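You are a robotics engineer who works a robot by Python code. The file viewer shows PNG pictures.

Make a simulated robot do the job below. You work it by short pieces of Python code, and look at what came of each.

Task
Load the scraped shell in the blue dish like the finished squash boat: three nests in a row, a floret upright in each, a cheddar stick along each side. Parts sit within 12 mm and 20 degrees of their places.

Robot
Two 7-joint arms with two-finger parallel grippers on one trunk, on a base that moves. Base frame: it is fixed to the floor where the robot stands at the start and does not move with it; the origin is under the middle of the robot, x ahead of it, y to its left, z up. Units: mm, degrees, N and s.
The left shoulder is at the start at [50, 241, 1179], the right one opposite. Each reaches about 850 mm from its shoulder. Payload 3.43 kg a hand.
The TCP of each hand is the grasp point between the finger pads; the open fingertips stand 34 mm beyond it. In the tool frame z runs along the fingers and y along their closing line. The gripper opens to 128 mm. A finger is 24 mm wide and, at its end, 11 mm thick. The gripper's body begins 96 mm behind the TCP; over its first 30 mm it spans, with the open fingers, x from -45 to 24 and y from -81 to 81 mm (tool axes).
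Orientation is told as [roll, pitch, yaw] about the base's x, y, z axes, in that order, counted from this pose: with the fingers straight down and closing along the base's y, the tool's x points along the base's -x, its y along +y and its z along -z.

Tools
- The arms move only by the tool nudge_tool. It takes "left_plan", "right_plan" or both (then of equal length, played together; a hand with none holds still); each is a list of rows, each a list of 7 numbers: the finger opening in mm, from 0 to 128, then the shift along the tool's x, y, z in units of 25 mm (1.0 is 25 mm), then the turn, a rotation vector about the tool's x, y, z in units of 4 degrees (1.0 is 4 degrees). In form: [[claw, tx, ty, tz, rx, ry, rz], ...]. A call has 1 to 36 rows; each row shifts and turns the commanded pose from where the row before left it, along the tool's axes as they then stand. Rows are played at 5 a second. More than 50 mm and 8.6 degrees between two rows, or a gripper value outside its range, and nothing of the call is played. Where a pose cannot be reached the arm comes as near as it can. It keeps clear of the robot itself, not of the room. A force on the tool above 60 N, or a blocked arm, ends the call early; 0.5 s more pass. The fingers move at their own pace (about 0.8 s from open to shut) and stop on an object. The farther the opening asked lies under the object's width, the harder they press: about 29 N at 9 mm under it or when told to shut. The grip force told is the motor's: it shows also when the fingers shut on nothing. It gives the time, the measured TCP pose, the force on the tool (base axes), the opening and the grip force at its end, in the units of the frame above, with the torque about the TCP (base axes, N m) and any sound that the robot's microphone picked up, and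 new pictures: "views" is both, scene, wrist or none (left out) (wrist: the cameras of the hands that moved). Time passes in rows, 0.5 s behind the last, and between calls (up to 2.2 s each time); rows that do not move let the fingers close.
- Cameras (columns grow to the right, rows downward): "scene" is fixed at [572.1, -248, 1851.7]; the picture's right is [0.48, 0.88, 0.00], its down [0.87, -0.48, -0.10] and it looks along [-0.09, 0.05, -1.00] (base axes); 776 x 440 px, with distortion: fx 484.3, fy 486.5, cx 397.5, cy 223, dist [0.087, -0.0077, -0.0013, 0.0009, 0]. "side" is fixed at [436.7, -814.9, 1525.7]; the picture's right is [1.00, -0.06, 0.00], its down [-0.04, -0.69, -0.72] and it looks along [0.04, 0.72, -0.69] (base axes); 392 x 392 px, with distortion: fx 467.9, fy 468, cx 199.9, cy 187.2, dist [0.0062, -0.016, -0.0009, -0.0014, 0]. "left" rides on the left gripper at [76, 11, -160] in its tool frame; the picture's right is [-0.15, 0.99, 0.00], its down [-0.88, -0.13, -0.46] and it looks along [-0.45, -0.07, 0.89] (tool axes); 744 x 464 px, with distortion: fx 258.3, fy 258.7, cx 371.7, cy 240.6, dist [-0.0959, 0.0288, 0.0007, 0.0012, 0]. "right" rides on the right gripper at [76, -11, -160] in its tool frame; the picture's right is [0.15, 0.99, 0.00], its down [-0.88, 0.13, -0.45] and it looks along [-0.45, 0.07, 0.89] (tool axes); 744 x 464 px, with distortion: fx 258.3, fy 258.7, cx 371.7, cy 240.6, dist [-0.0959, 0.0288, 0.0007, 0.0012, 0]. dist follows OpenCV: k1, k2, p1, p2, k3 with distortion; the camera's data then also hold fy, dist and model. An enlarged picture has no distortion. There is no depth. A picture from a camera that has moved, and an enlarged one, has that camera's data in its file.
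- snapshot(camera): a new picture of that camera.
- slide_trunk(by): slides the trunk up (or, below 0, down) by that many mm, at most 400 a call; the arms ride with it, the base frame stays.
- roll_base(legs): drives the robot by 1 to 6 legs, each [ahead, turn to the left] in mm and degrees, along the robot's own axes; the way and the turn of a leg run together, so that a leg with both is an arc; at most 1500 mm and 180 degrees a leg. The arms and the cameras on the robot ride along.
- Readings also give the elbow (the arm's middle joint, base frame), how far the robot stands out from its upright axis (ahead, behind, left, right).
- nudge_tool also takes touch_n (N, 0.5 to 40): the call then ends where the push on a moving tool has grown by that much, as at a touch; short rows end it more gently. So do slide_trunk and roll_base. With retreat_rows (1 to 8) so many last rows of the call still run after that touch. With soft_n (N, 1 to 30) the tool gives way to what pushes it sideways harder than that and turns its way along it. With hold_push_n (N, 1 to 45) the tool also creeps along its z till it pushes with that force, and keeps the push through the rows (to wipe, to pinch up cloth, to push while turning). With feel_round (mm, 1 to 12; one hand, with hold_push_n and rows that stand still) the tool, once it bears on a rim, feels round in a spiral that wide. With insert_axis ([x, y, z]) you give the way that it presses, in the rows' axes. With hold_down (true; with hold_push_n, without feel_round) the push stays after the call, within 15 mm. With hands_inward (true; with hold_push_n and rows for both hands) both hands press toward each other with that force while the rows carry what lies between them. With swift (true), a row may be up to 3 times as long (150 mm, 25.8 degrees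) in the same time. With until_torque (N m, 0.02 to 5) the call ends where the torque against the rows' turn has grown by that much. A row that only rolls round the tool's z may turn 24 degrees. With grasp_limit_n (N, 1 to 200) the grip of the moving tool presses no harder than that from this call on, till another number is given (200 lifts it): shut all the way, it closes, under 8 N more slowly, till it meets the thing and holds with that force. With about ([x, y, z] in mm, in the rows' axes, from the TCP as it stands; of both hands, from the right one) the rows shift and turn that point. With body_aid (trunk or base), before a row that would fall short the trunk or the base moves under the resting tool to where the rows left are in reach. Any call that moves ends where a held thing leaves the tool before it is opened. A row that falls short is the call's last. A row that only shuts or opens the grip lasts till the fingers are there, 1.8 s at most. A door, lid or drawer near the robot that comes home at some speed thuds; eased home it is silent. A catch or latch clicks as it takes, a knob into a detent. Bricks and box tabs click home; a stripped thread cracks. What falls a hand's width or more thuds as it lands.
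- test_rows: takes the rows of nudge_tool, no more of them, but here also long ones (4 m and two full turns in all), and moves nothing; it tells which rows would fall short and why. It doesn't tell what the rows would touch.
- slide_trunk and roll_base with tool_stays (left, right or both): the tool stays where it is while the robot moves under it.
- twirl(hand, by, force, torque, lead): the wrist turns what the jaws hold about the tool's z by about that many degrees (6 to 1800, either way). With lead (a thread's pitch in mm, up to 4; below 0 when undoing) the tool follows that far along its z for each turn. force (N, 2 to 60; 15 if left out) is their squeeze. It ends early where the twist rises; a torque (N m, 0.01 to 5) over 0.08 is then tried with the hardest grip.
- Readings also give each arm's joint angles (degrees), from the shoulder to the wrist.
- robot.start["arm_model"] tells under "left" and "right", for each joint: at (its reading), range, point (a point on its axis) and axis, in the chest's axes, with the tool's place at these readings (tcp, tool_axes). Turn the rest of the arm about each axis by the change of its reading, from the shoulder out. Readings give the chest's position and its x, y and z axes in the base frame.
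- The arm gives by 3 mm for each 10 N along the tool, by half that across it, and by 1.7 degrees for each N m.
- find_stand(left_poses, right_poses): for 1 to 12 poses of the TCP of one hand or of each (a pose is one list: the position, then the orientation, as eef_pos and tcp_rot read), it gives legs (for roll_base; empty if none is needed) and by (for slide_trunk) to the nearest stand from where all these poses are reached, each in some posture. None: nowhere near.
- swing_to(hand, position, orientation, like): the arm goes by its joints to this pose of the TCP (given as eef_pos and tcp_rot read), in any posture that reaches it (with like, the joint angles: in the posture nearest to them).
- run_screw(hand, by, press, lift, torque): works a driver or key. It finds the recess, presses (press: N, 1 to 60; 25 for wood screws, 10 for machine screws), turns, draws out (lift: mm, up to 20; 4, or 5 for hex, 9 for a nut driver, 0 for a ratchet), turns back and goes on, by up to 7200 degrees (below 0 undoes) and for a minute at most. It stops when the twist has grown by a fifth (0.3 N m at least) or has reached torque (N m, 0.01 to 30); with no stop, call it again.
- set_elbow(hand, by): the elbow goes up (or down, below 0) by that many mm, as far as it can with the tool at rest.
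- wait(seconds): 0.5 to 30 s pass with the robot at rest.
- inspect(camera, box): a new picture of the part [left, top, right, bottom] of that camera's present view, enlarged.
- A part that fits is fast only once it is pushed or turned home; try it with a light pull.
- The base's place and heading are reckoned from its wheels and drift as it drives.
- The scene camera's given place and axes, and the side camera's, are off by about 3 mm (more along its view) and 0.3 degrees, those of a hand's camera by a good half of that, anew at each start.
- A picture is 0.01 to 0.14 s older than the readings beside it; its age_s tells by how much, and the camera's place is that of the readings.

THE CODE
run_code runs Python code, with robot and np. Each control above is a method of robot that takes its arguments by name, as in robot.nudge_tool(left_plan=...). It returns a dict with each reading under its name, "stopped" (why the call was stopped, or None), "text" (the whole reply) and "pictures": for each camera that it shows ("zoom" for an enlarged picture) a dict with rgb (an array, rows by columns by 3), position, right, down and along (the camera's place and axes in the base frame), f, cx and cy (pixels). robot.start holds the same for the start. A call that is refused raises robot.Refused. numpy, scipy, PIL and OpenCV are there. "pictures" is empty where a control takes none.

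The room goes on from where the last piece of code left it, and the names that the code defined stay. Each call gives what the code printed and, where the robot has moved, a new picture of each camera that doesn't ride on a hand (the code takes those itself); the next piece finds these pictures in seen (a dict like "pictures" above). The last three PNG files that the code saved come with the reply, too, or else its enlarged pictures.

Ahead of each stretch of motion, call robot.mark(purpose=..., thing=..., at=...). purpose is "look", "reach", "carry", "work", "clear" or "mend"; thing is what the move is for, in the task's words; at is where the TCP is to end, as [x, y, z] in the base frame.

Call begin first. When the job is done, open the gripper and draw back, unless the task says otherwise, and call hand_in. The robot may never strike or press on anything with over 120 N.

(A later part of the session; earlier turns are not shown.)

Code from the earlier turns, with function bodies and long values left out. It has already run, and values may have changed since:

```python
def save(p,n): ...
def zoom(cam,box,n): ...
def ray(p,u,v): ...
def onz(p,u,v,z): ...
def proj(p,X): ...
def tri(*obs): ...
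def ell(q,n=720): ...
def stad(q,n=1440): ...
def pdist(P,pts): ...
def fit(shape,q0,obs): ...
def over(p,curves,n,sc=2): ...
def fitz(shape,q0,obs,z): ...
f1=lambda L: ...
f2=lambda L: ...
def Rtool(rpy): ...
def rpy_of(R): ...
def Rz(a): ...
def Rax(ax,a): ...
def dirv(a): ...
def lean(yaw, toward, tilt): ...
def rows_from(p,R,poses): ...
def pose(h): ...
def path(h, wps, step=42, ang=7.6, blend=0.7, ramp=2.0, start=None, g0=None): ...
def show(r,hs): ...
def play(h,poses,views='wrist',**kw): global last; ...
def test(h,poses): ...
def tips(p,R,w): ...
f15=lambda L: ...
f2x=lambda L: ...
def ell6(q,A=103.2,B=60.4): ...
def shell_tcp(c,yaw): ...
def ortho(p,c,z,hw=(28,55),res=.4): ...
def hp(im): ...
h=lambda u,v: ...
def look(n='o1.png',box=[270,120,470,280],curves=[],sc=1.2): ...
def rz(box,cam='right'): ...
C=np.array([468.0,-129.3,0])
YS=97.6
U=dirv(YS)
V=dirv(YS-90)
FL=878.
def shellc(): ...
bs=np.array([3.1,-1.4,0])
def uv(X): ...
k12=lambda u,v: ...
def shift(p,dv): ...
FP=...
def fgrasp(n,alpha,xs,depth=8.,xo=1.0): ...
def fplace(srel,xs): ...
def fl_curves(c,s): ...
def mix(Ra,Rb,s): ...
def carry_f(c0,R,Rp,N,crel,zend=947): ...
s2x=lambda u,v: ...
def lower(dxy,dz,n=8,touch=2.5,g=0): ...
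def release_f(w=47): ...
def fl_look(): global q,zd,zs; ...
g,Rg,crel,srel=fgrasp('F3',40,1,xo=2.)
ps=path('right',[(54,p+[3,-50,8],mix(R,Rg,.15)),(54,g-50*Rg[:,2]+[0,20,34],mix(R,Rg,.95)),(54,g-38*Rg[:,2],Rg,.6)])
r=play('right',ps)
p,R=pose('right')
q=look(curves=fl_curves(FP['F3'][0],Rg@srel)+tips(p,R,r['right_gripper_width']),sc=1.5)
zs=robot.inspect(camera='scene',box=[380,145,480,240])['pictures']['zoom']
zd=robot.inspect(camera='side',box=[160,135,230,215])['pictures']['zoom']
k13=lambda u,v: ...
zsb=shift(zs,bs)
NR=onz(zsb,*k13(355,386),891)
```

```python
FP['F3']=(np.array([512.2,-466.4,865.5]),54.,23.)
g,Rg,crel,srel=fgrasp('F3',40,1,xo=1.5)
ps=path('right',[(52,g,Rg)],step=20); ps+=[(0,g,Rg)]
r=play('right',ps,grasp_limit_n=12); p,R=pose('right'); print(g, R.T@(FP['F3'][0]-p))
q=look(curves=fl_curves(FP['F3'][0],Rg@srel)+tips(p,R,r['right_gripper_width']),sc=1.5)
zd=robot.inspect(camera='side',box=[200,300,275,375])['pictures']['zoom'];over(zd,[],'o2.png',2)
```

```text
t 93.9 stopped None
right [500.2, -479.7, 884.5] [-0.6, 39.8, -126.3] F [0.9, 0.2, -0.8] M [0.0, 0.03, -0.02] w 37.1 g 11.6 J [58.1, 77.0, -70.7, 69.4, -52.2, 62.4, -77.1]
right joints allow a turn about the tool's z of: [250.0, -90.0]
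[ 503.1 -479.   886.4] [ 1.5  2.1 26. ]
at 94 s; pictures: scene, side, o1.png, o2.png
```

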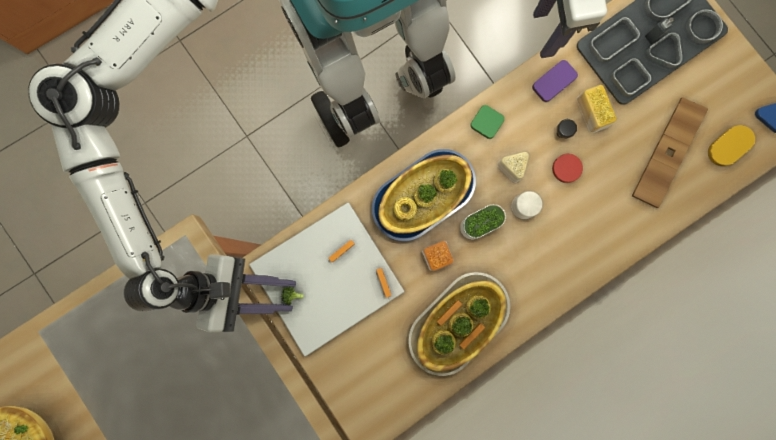

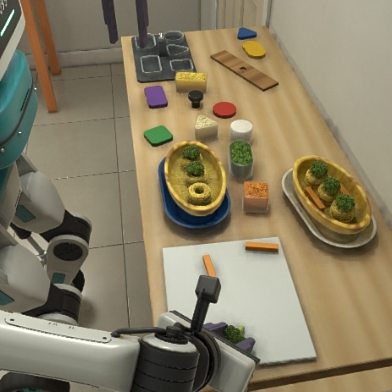

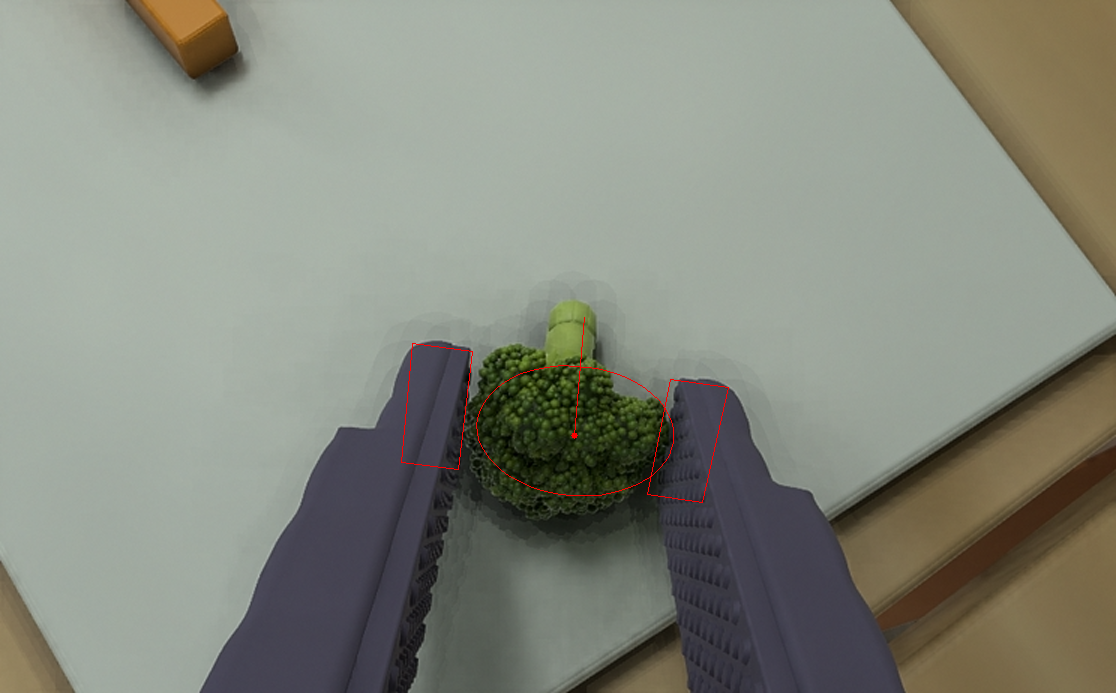

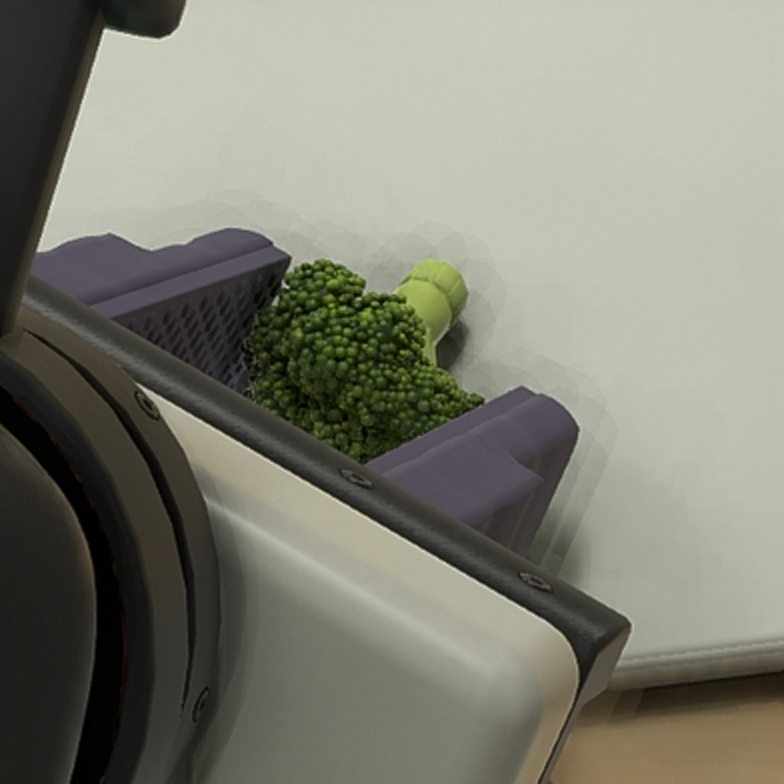

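```python
p,R=pose('right'); crel=R.T@(FP['F3'][0]-p); crel[1]=0.6; srel=R.T@(Rg@srel)
Rp,beta=fplace(srel,1); NR=np.array([474.7,-177.8,0]); print(beta,crel)
robot.mark(purpose='carry',thing='floret',at=list(map(float,NR+[0,0,916]-Rp@crel)))
ps=carry_f(FP['F3'][0],R,Rp,NR,crel)
if test('right',ps):
    r=play('right',ps); fl_look()
```

```text
27.19967287665268 [ 1.5  0.6 26. ]
15 every row is in reach
t 97.6 stopped None
right [473.7, -166.6, 969.8] [0.0, -27.5, -82.6] F [0.8, -0.8, 0.2] M [0.01, 0.02, -0.04] w 37.1 g 11.2 J [101.8, 20.0, -104.9, 93.2, -91.8, 103.4, -26.9]
right joints allow a turn about the tool's z of: [200.0, -140.0]
crown [ 475.7 -177.1  946. ]
at 98 s; pictures: scene, side, o1.png, o2.png, o3.png
```

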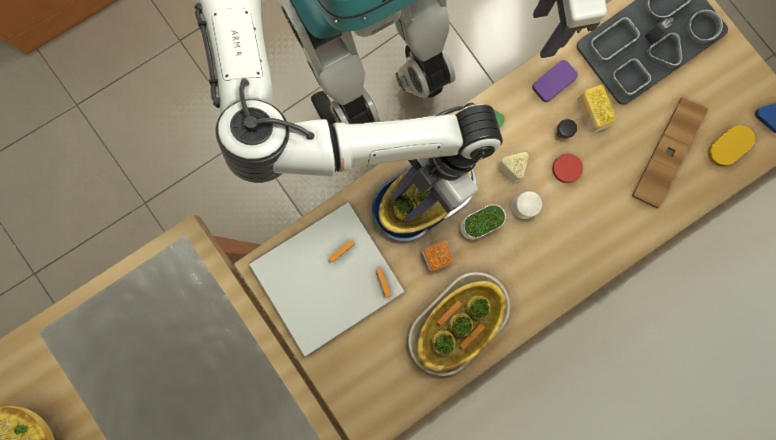

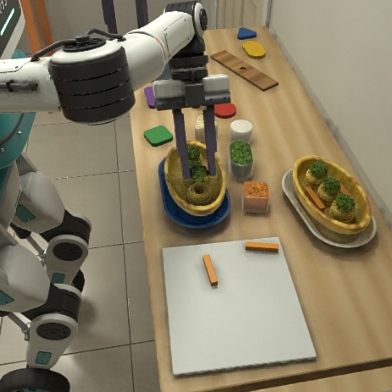

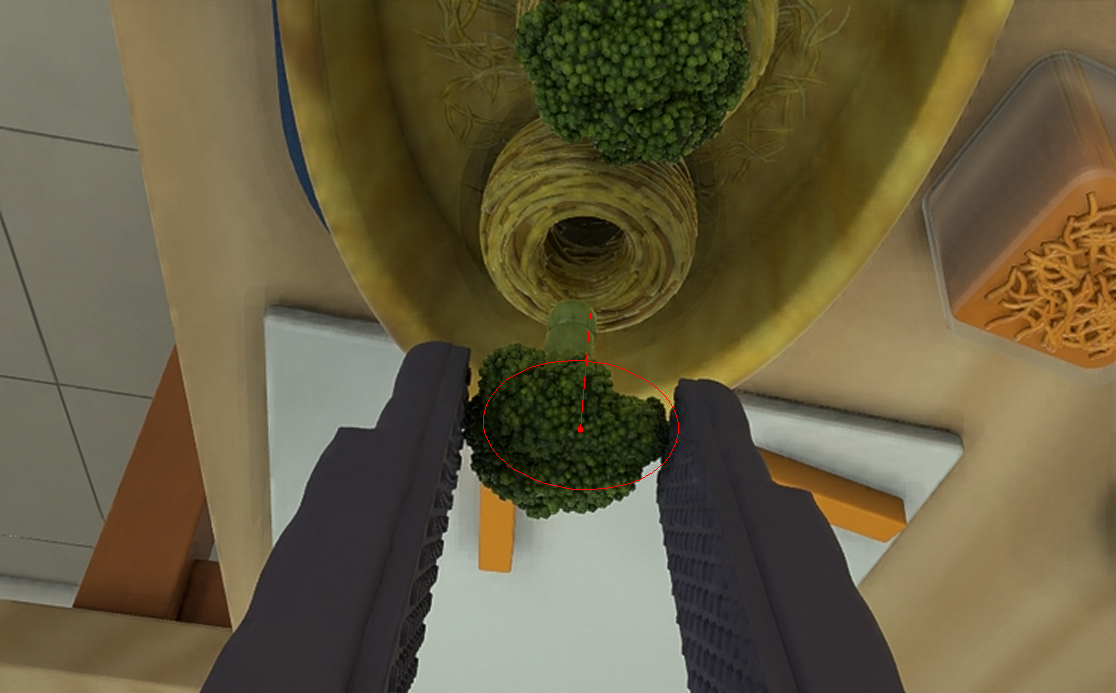

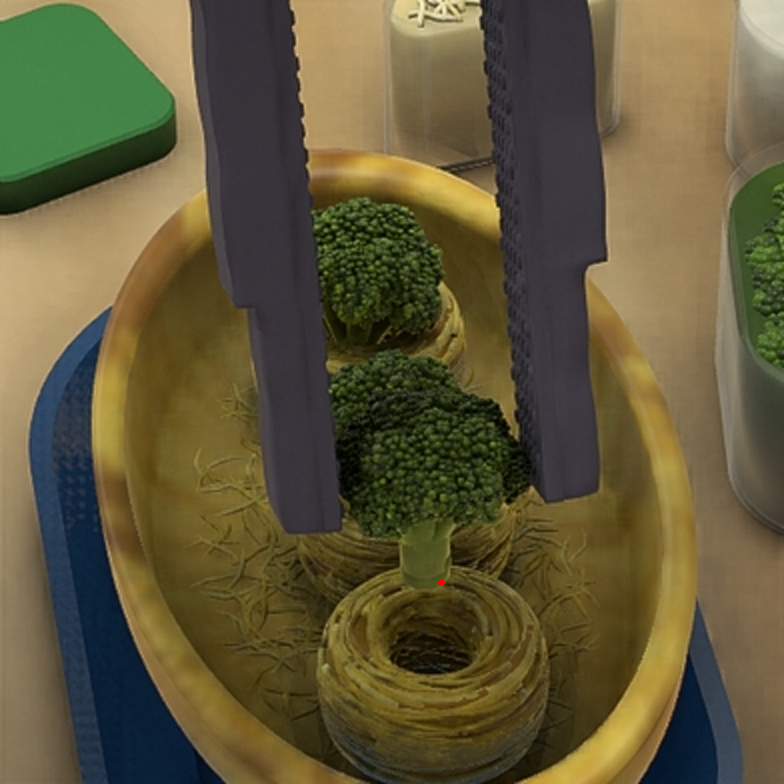

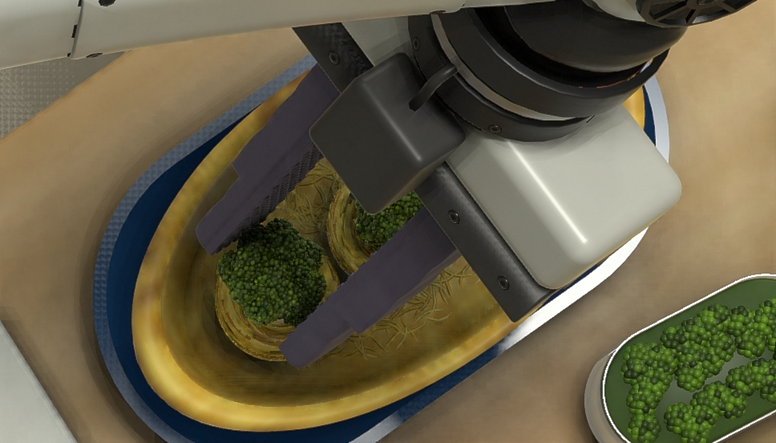

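```python
tp,e=tri((zd,*s2x(426,576)),(q,*h(571,317))); ho_,e2=tri((zd,*s2x(433,633)),(q,*h(587,254))); print(tp,e,ho_,e2)
dxy=(ho_-tp)[:2]; print(dxy)
r=lower(dxy,-29.5); fl_look()
```

```text
[ 472.5 -177.1  917.6] [0.5, 0.5] [ 474.1 -175.1  900.3] [0.3, 0.3]
[1.6 2. ]
t 99.5 stopped None
right [475.0, -164.5, 940.6] [-0.1, -27.6, -82.6] F [0.5, -0.5, -0.9] M [-0.03, 0.01, -0.02] w 37.1 g 11.4 J [102.6, 18.2, -110.9, 92.2, -90.6, 97.8, -26.3]
right joints allow a turn about the tool's z of: [200.0, -140.0]
crown [ 476.9 -175.   916.9]
at 100 s; pictures: scene, side, o1.png, o2.png, o3.png
```

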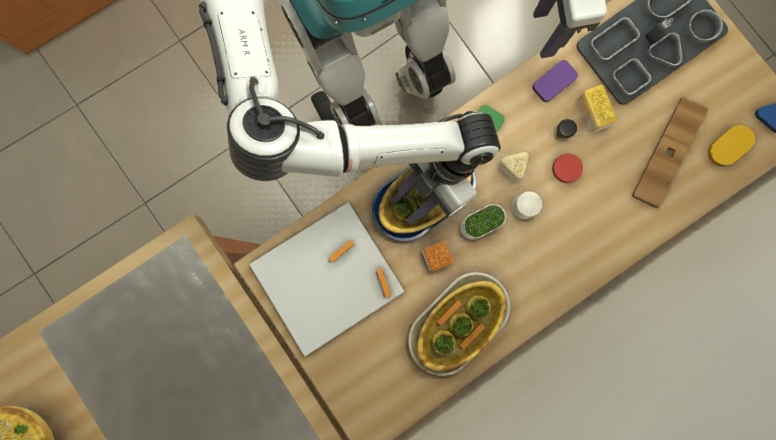

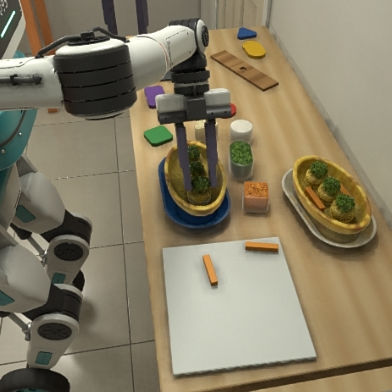

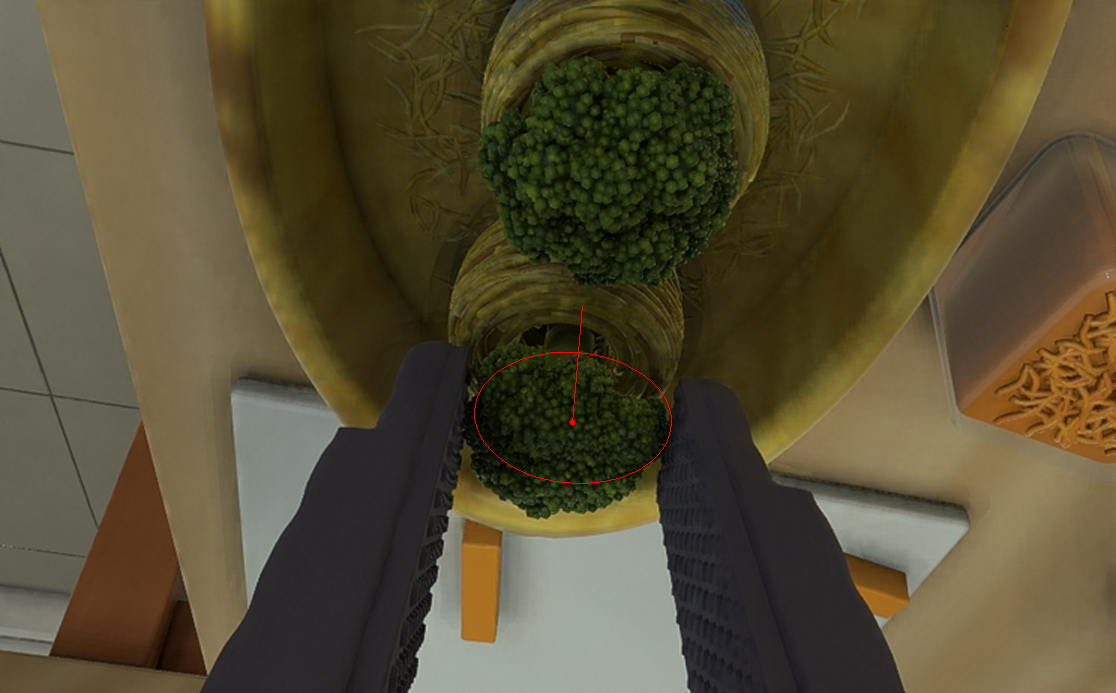

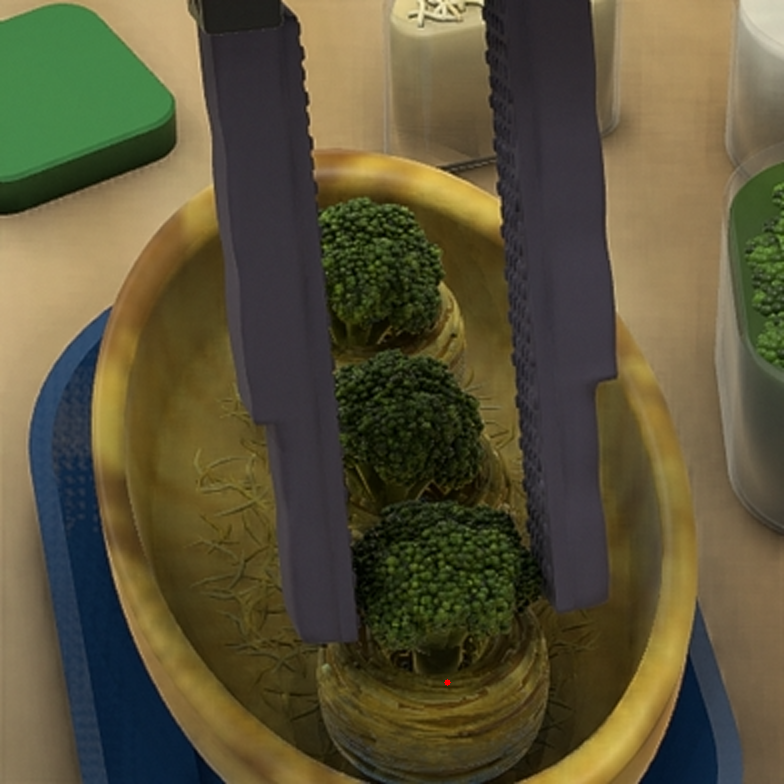

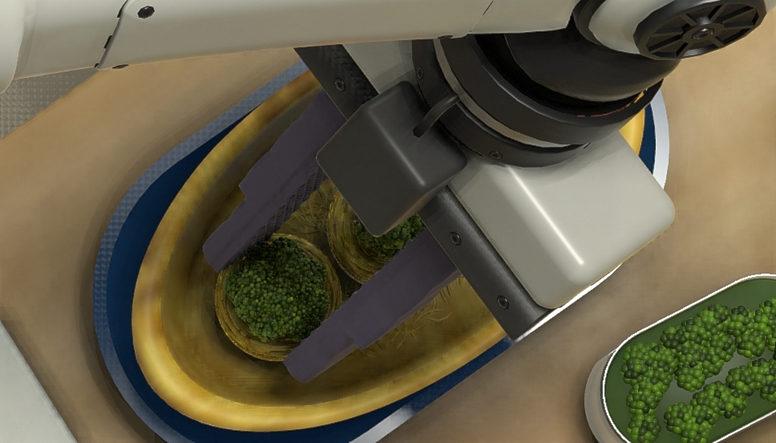

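```python
NE=np.array([[50,3.4],[-.6,3.6],[-48.2,.7]]); CR=np.array([[52.3,3.7],[2.7,2.2],[-48,1.]])
def clear(P):
    u,v,hh=P.T; d=np.full(len(P),99.)
    hs=np.linspace(0,26,27); Rr=15+7.5*np.sqrt(np.clip(1-((hs-13)/13)**2,0,1))
    for c_ in NE:
        rr=np.hypot(u-c_[0],v-c_[1]); e=np.hypot(rr[:,None]-Rr,hh[:,None]-hs).min(1)
        ins=(hh<26)&(rr<np.interp(hh,hs,Rr)); d=np.minimum(d,np.where(ins,-e,e))
    for c_ in CR:
        rr=np.hypot(u-c_[0],v-c_[1]); d=np.minimum(d,np.hypot(np.maximum(rr-11,0),hh-35)-8.5)
    A=np.interp(hh,[0,4,14,26],[76,81,88,93]);B=np.interp(hh,[0,4,14,26],[40,44.5,49,52.7])
    w=(B*np.sqrt(np.clip(1-(u/A)**2,0,1))-abs(v))*.9
    w=np.where(hh>27,np.hypot(np.maximum(w,0),hh-27),w)
    return np.minimum(d,w)
def fingers(side,phi,v0,h0,u0):
    # (v0,h0): lowest (outer) corner; the finger leans outward by phi
    a_=np.array([np.sin(np.radians(phi)),np.cos(np.radians(phi))]); b_=np.array([-a_[1],a_[0]])
    pts=[np.array([v0,h0])+s*b_ for s in np.arange(0,24.1,2)]+[np.array([v0,h0])+k*b_+s*a_ for s in np.arange(2,40,2.5) for k in (0,24)]
    pts=np.array(pts); return np.array([[u0+s*uu,side*x,y] for x,y in pts for s in(1,-1) for uu in (30,36,42)])
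for side in (-1,1):
  for phi in (0,10,20,30,40):
    row=[]
    for h0 in (8,11,14,17,20,23,26):
        best=max((clear(fingers(side,phi,v0,h0,u0)).min(),v0,u0) for v0 in np.arange(28,50,1.) for u0 in (0,2,4))
        row.append('%d:%.1f@%d,%d'%(h0,*best))
    print(side,phi,row)
```

```text
-1 0 ['8:-2.1@41,4', '11:-1.6@42,4', '14:-0.9@44,0', '17:-0.2@43,4', '20:0.7@43,4', '23:1.6@43,4', '26:2.5@43,4']
-1 10 ['8:-2.1@41,4', '11:-1.4@43,0', '14:-0.3@42,4', '17:0.7@42,4', '20:1.7@43,0', '23:2.7@43,0', '26:3.0@42,4']
-1 20 ['8:-1.5@41,2', '11:-0.7@42,0', '14:0.6@42,0', '17:2.0@40,4', '20:3.0@40,4', '23:2.9@41,4', '26:2.9@42,4']
-1 30 ['8:-1.5@37,4', '11:-0.0@37,4', '14:1.5@38,0', '17:2.2@38,2', '20:2.2@39,4', '23:2.9@40,4', '26:3.7@42,0']
-1 40 ['8:-1.8@32,4', '11:0.9@32,4', '14:0.9@35,0', '17:1.3@37,0', '20:2.4@37,4', '23:3.4@39,0', '26:5.0@38,4']
1 0 ['8:-4.1@44,0', '11:-3.2@45,0', '14:-2.6@46,0', '17:-1.9@46,0', '20:-1.1@46,0', '23:0.0@46,0', '26:0.9@46,0']
1 10 ['8:-3.7@44,0', '11:-3.1@45,0', '14:-2.2@45,0', '17:-1.1@45,0', '20:0.0@45,0', '23:1.2@44,0', '26:1.6@45,0']
1 20 ['8:-3.4@43,0', '11:-2.5@44,0', '14:-1.2@44,0', '17:0.7@43,0', '20:1.5@43,0', '23:1.4@44,0', '26:1.5@45,0']
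1 30 ['8:-3.3@40,0', '11:-1.6@40,0', '14:0.5@39,0', '17:1.0@40,0', '20:1.3@42,0', '23:1.6@43,0', '26:2.1@43,0']
1 40 ['8:-3.4@35,0', '11:-1.1@35,0', '14:0.0@37,0', '17:0.3@39,0', '20:0.9@40,0', '23:1.9@41,0', '26:3.7@41,0']
at 100 s; pictures: none, as the robot has not moved
```

```python
release_f()
def sgrasp(c,yaw,xs,phi,inw=6.,up=4.):
    # xs=+1: the low corner is on the tool's +x side
    Rg=lean(yaw,yaw if xs>0 else yaw+180,phi); ph=np.radians(phi)
    rel=np.array([xs*(12-inw*np.cos(ph)-up*np.sin(ph)),0,34+inw*np.sin(ph)-up*np.cos(ph)])
    return c-Rg@rel,Rg,rel
SB=np.array([582.4,-284.4,853.5]); PH=27
g,Rg,rel=sgrasp(SB,-99.2,1,PH)
Rp=lean(YS-270,YS-270,PH); t=C+33.5*V+[0,0,FL+18]-Rp@rel
print(g,rel,'corner',g+Rg@[12,0,34],t,uv(t+Rp@[12,0,34]),(t+Rp@[12,0,34])[2]-FL)
p,R=pose('right')
ps=path('right',[(70,p+[25,-25,4],mix(R,Rg,.2)),(78,g-30*Rg[:,2]+[-8,4,50],Rg),(78,g-30*Rg[:,2],Rg,.6)])
ok=test('right',ps+[(76,g,Rg),(0,g+[0,0,70],Rg),(0,t+[0,0,50],Rp),(0,t,Rp)])
if ok:
    robot.mark(purpose='reach',thing='cheddar stick',at=list(map(float,g)))
    r=play('right',ps); p,R=pose('right')
    def box(c,az):
        a_,b_=dirv(az),dirv(az+90); return [np.array([c+s*29.4*a_+k*5.8*b_+[0,0,6] for s,k in [(1,1),(1,-1),(-1,-1),(-1,1),(1,1)]])]
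    q=look(curves=box(SB,-9.2)+tips(p,R,r['right_gripper_width']),sc=1.5)
    zs=robot.inspect(camera='scene',box=[380,145,480,240])['pictures']['zoom'];over(zs,[],'o3.png',1.3)
    zd=robot.inspect(camera='side',box=[160,135,230,215])['pictures']['zoom'];over(zd,[],'o2.png',2)
```

```text
t 101.7 stopped None
right [473.2, -153.2, 985.1] [0.0, -27.5, -82.6] F [-0.3, -1.2, 0.2] M [-0.02, -0.01, 0.0] w 49.9 g 0.1 J [106.3, 17.1, -107.7, 91.3, -87.0, 101.8, -27.3]
right joints allow a turn about the tool's z of: [200.0, -140.0]
[ 584.1 -273.8  885.2] [ 4.8  0.  33.2] corner [ 583.4 -278.5  849.5] [ 511.9 -123.4  927.7] [ 0.  39.5] 14.0
12 every row is in reach
t 103.9 stopped None
right [584.9, -261.2, 910.9] [0.0, -26.8, -99.1] F [-0.2, -0.1, 0.0] M [-0.02, -0.03, 0.02] w 78.2 g 0.1 J [94.5, 15.9, -112.7, 54.1, -92.4, 94.7, -44.0]
right joints allow a turn about the tool's z of: [210.0, -120.0]
at 104 s; pictures: scene, side, o1.png, o3.png, o2.png
```

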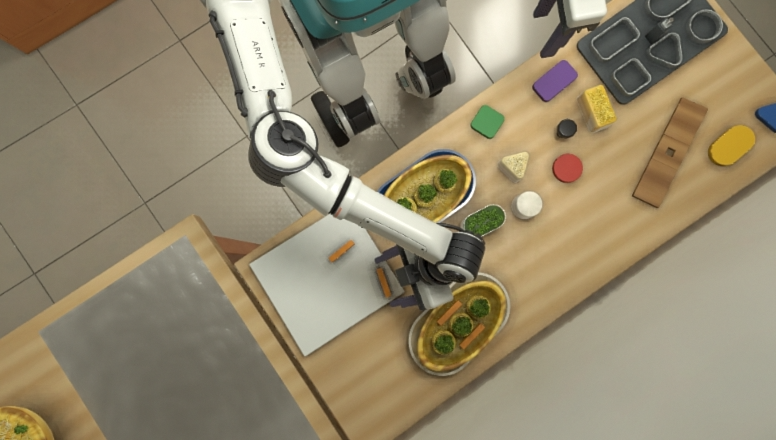

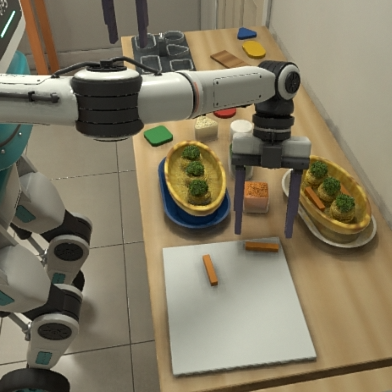

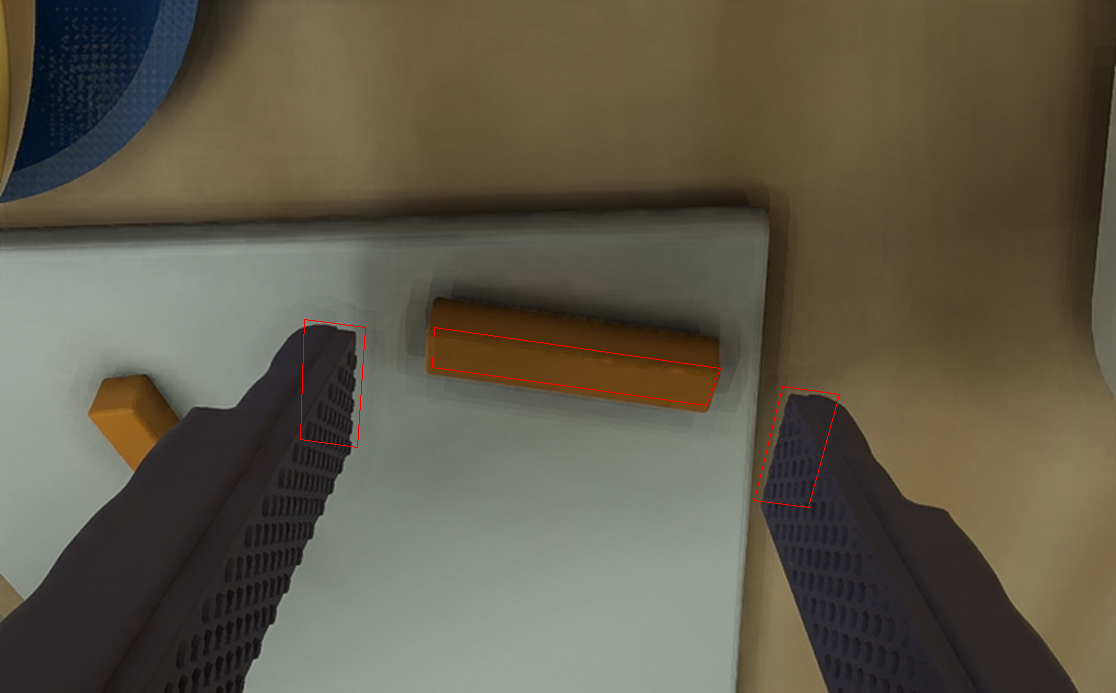

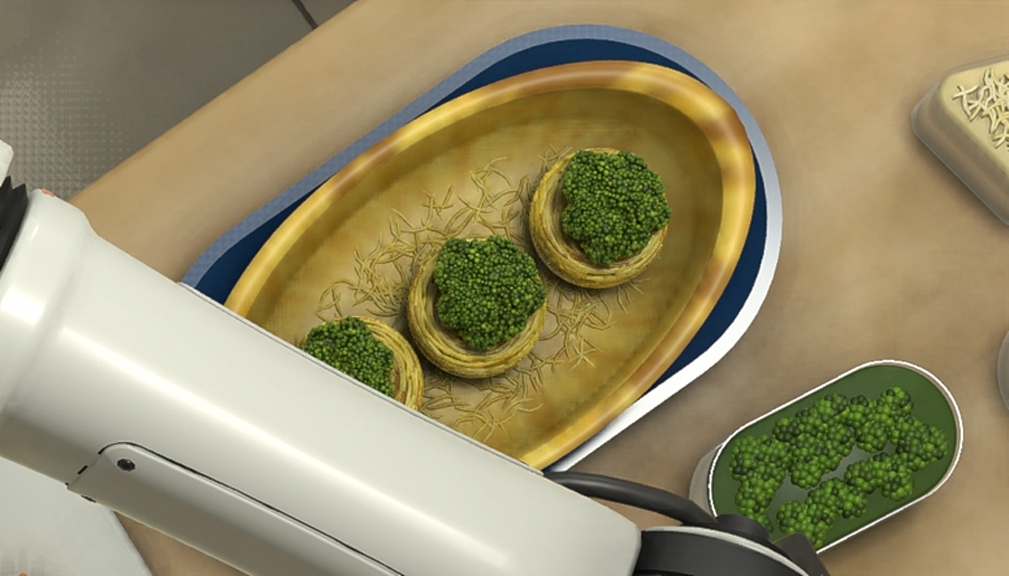

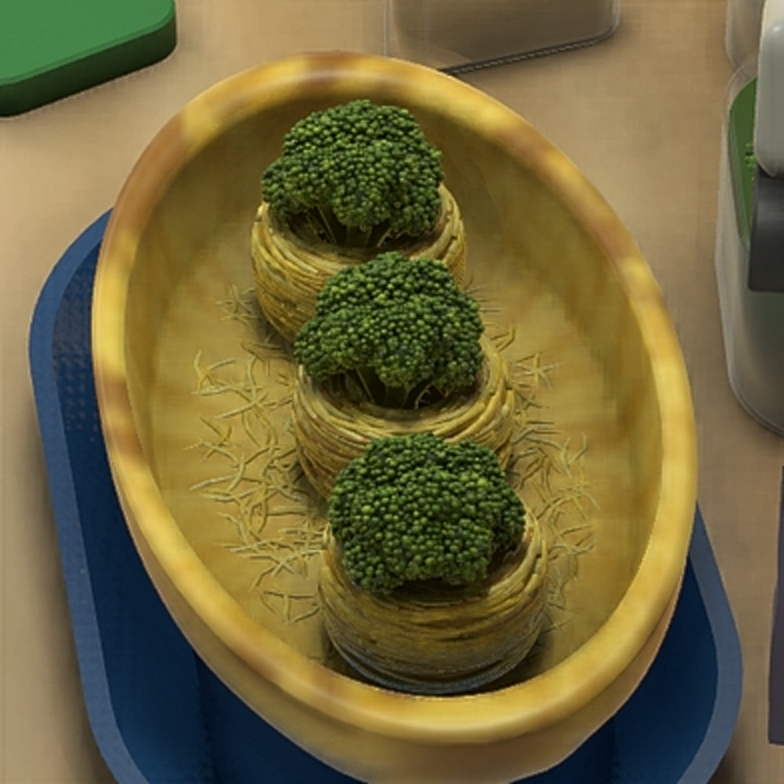

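```python
SB=np.array([581.6,-284.7,853.5]); g,Rg,rel=sgrasp(SB,-99.2,1,PH)
p,R=pose('right')
ps=[(74,p+(g+[0,0,-.5]-p)*s,Rg) for s in np.linspace(0,1,8)[1:]]
r=play('right',ps,touch_n=3,views='none'); p,R=pose('right'); print(g,'rel',R.T@(SB-p),'corner',p+R@[12,0,34])
```

```text
t 105.7 stopped None
right [586.1, -275.1, 885.5] [-0.1, -27.4, -99.1] F [-0.2, -0.1, 0.9] M [0.01, 0.01, 0.0] w 74.2 g 0.1 J [91.9, 16.3, -113.6, 52.7, -93.7, 92.3, -44.6]
right joints allow a turn about the tool's z of: [210.0, -120.0]
[ 583.3 -274.1  885.2] rel [ 5.7 -2.9 33.1] corner [ 585.3 -280.   849.8]
at 106 s; pictures: scene, side
```

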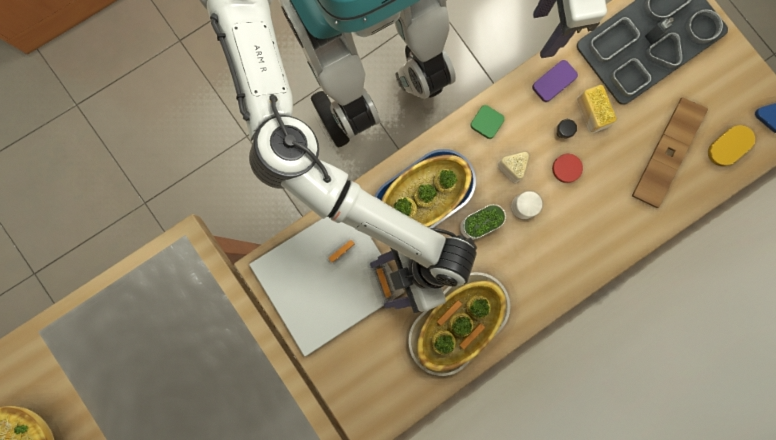

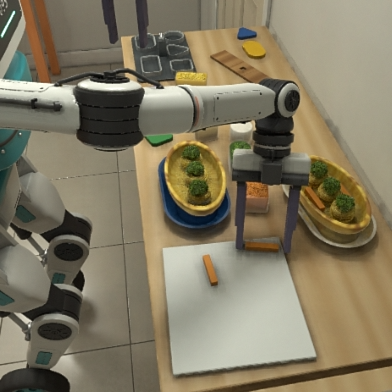

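```python
p,R=pose('right')
r=play('right',[(0,p+[-1,0,-.6],R)],grasp_limit_n=12); p,R=pose('right'); print('rel',R.T@(SB-p))
q=look(curves=tips(p,R,r['right_gripper_width']),sc=1.5)
zd=robot.inspect(camera='side',box=[230,215,295,280])['pictures']['zoom'];over(zd,[],'o2.png',2)
```

```text
t 107.1 stopped None
right [586.0, -274.8, 883.8] [0.0, -27.4, -99.1] F [-0.7, 0.0, 0.1] M [0.0, 0.0, 0.01] w 62.8 g 1.1 J [92.0, 16.7, -113.7, 53.7, -93.8, 92.1, -44.1]
right joints allow a turn about the tool's z of: [210.0, -120.0]
rel [ 4.6 -2.8 31.7]
at 107 s; pictures: scene, side, o1.png, o2.png
```

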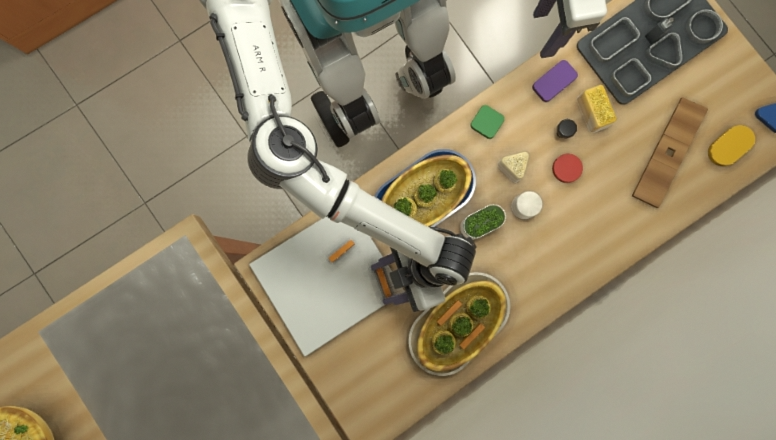

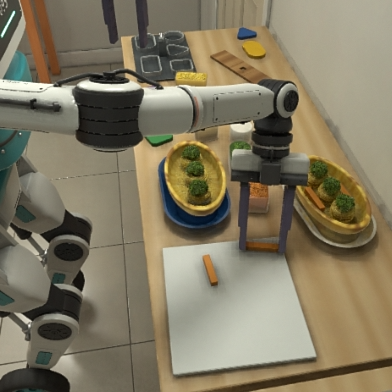

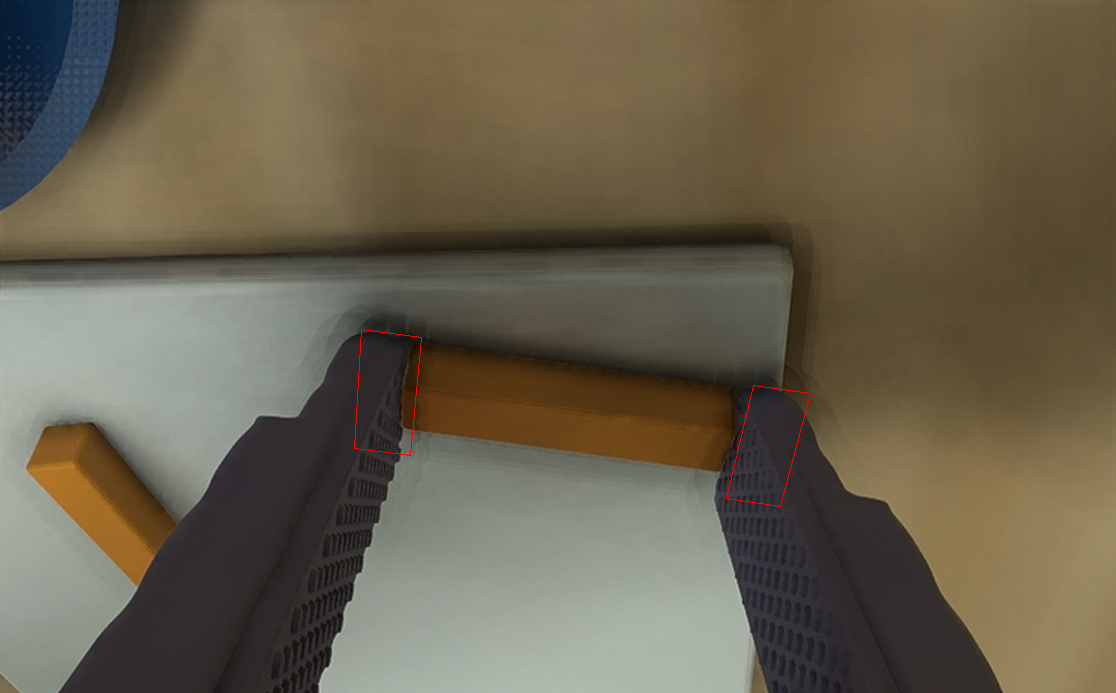

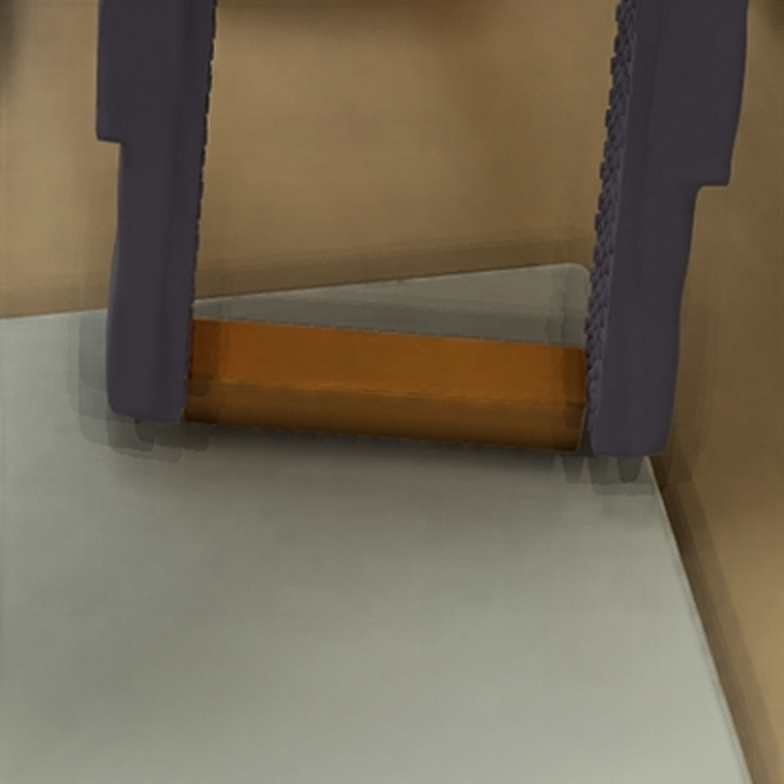

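```python
p,R=pose('right'); rel=R.T@(SB-p); rel[1]=0
Rp=lean(YS-270,YS-270,27.3); Tc=C+34*V+.5*U+[0,0,FL+19]; t=Tc-Rp@rel
robot.mark(purpose='carry',thing='cheddar stick',at=list(map(float,t)))
cs=[SB+[0,5,55],(SB+Tc)/2*[1,1,0]+[12,0,945],Tc-42*Rp[:,2]+[0,-4,14],Tc-28*Rp[:,2]]
Rs=[mix(R,Rp,.05),mix(R,Rp,.55),Rp,Rp]
ps=[(0,p,R),(0,p,R)]+path('right',[(0,c_-S@rel,S,k) for c_,S,k in zip(cs,Rs,[.6,1,1,.5])],step=34)
def st_look():
    global q,zd,zs
    p,R=pose('right'); c_=p+R@rel; print('stick',c_,uv(c_),c_[2]-FL,'corner',uv(p+R@[12*np.sign(rel[0]),0,34]),(p+R@[12*np.sign(rel[0]),0,34])[2]-FL)
    q=look(box=[250,110,500,300],curves=box(c_,YS)+shellc(),sc=1.5)
    zd=robot.inspect(camera='side',box=[155,125,245,215])['pictures']['zoom'];over(zd,[],'o2.png',2)
    zs=robot.inspect(camera='scene',box=[380,145,480,240])['pictures']['zoom'];over(zs,[],'o3.png',1)
if test('right',ps+[(0,t,Rp)]):
    r=play('right',ps); st_look()
```

```text
19 every row is in reach
t 111.2 stopped None
right [522.6, -122.1, 952.2] [-0.1, -27.1, -172.5] F [0.0, 0.8, -0.5] M [-0.01, 0.01, 0.03] w 59.4 g 10.0 J [91.4, 3.7, -98.9, 34.2, -71.0, 111.1, 24.3]
right joints allow a turn about the tool's z of: [150.0, -190.0]
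stick [ 512.4 -123.4  921.8] [-0.  44.8] 43.845631045586515 corner [-0.  50.3] 38.46627185604359
at 111 s; pictures: scene, side, o1.png, o2.png, o3.png
```

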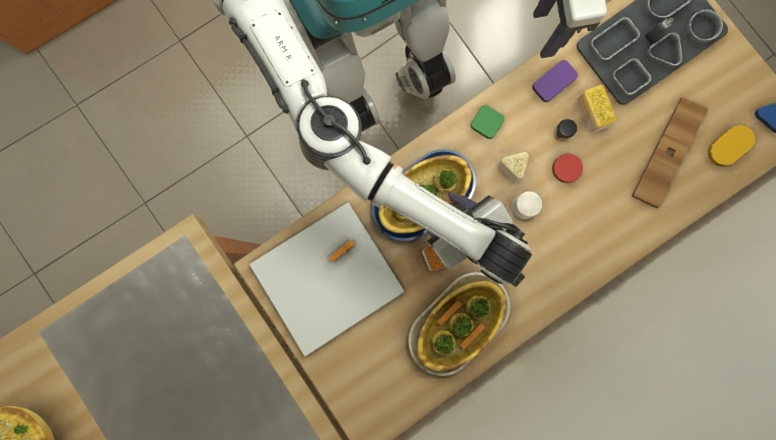

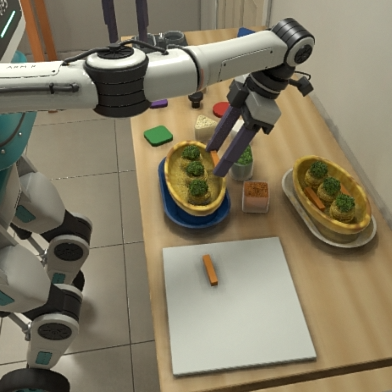

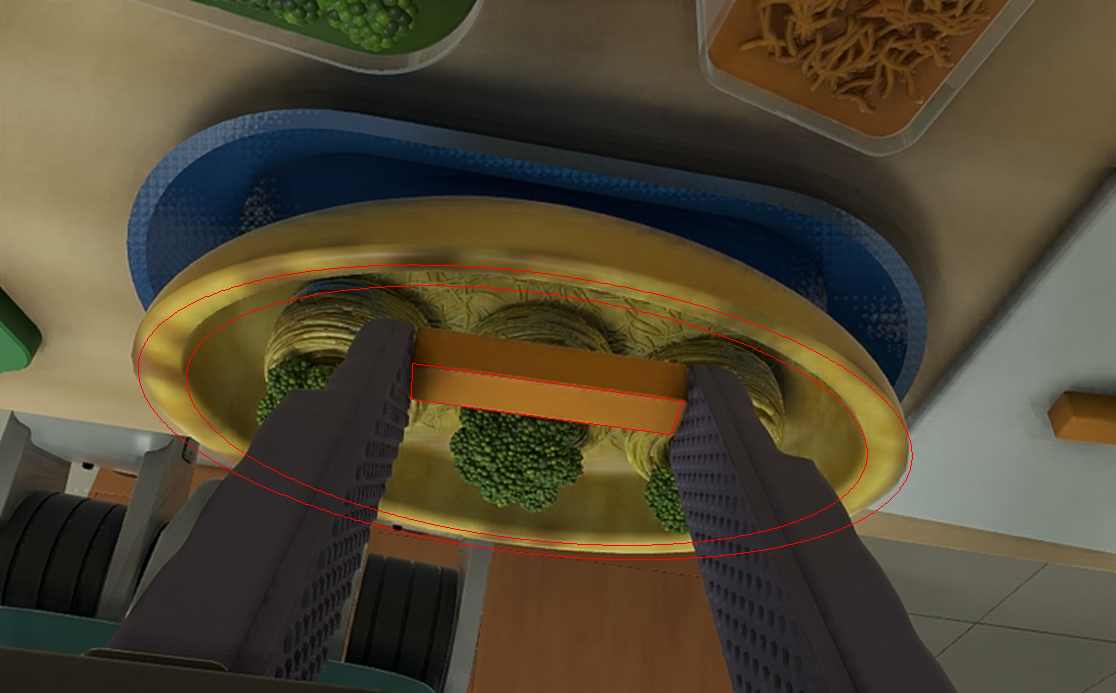

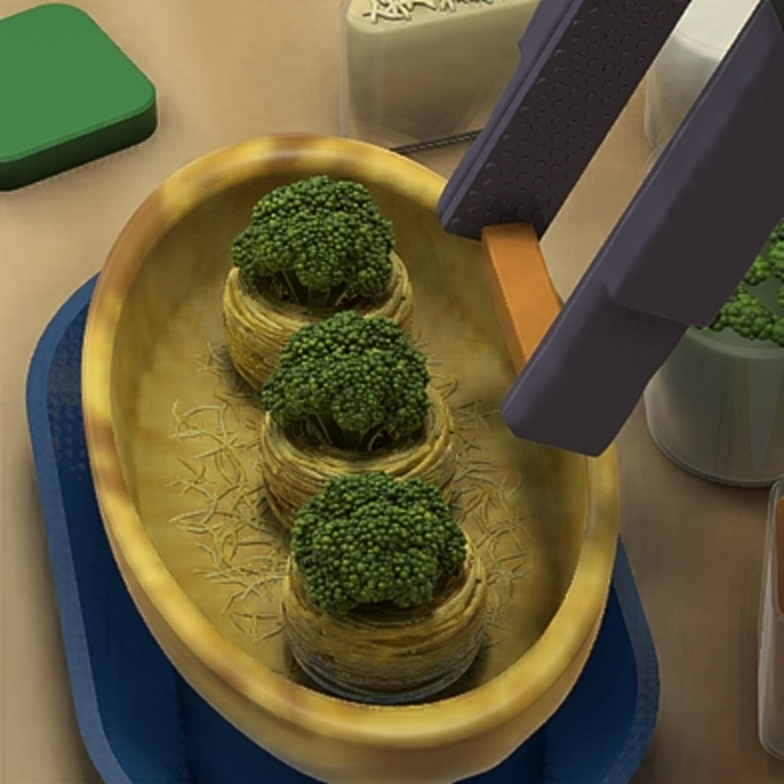

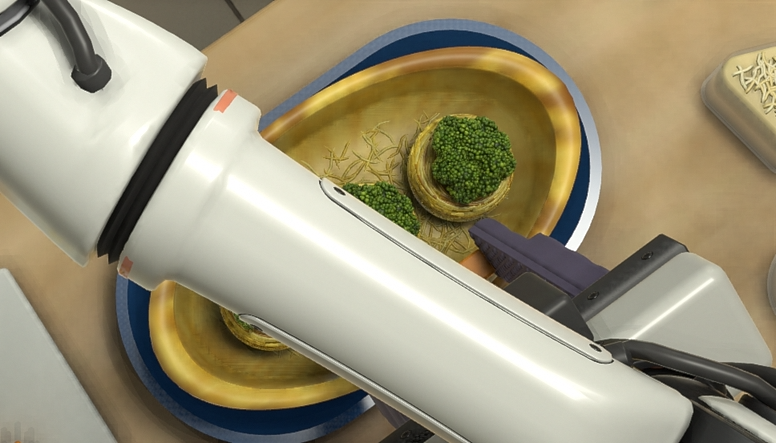

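```python
p,R=pose('right'); c_=p+R@rel
over(zd,box(c_,YS)+shellc()+tips(p,R,59.4)+[ell([*(C+u*U+v*V)[:2],891,22.5,22.5,0]) for u,v in NE],'o2.png',2.5)
```

```text
at 111 s; pictures: o2.png
```

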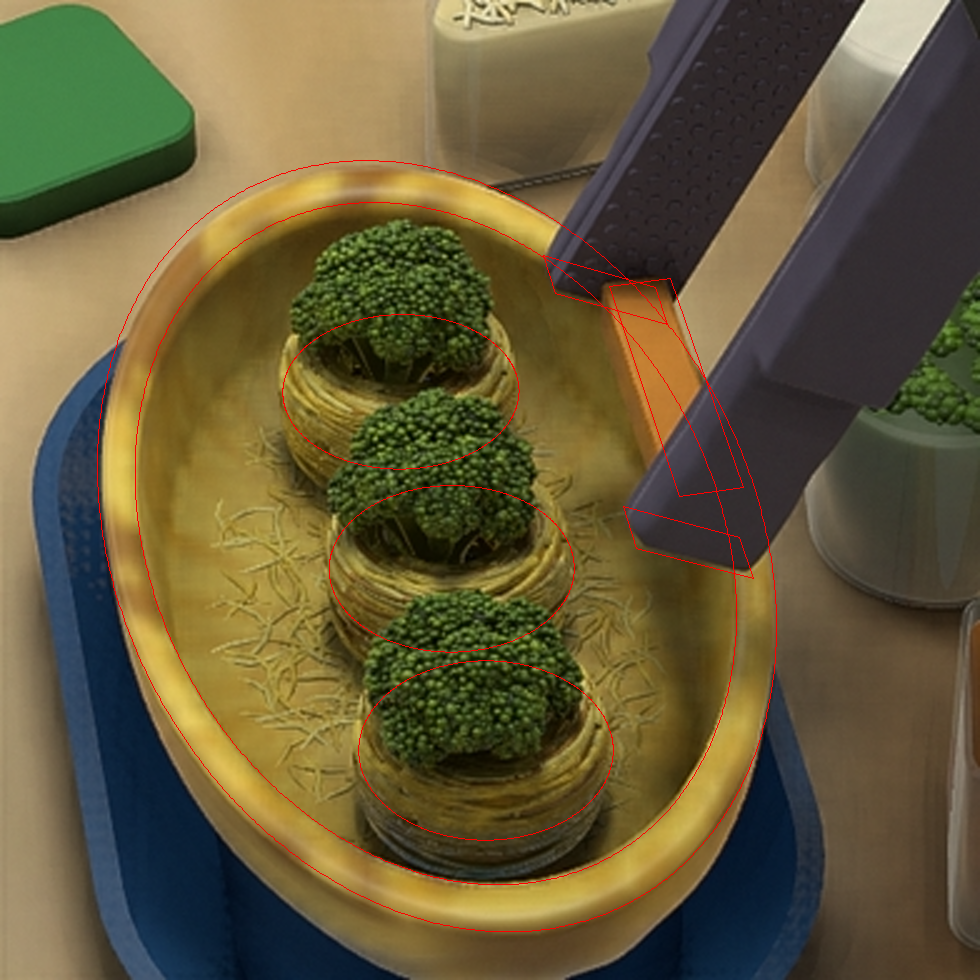

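```python
p,R=pose('right'); dv=-12.5*V+np.array([0,0,-28.])
r=play('right',[(0,p+dv*s,R) for s in np.linspace(0,1,10)[1:]],touch_n=2); st_look()
```

```text
t 113.7 stopped stopped in row 9 (right hand): the force on the tool changed by as much as was asked; the commanded pose now lies on the row's line, as far along as the tool got
right [511.9, -121.2, 926.9] [-0.1, -27.1, -172.4] F [-0.2, -0.7, 1.3] M [0.02, -0.01, -0.01] w 59.4 g 10.3 J [88.9, 6.4, -99.9, 40.3, -70.9, 107.0, 27.1]
right joints allow a turn about the tool's z of: [150.0, -200.0] | stopped in row 9 (right hand): the force on the tool changed by as much as was asked; the commanded pose now lies on the row's line, as far along as the tool got
stick [ 501.7 -122.5  896.5] [ 2.3 34.3] 18.545631045586447 corner [ 2.3 39.8] 13.166271856043522
at 114 s; pictures: scene, side, o1.png, o2.png, o3.png
```

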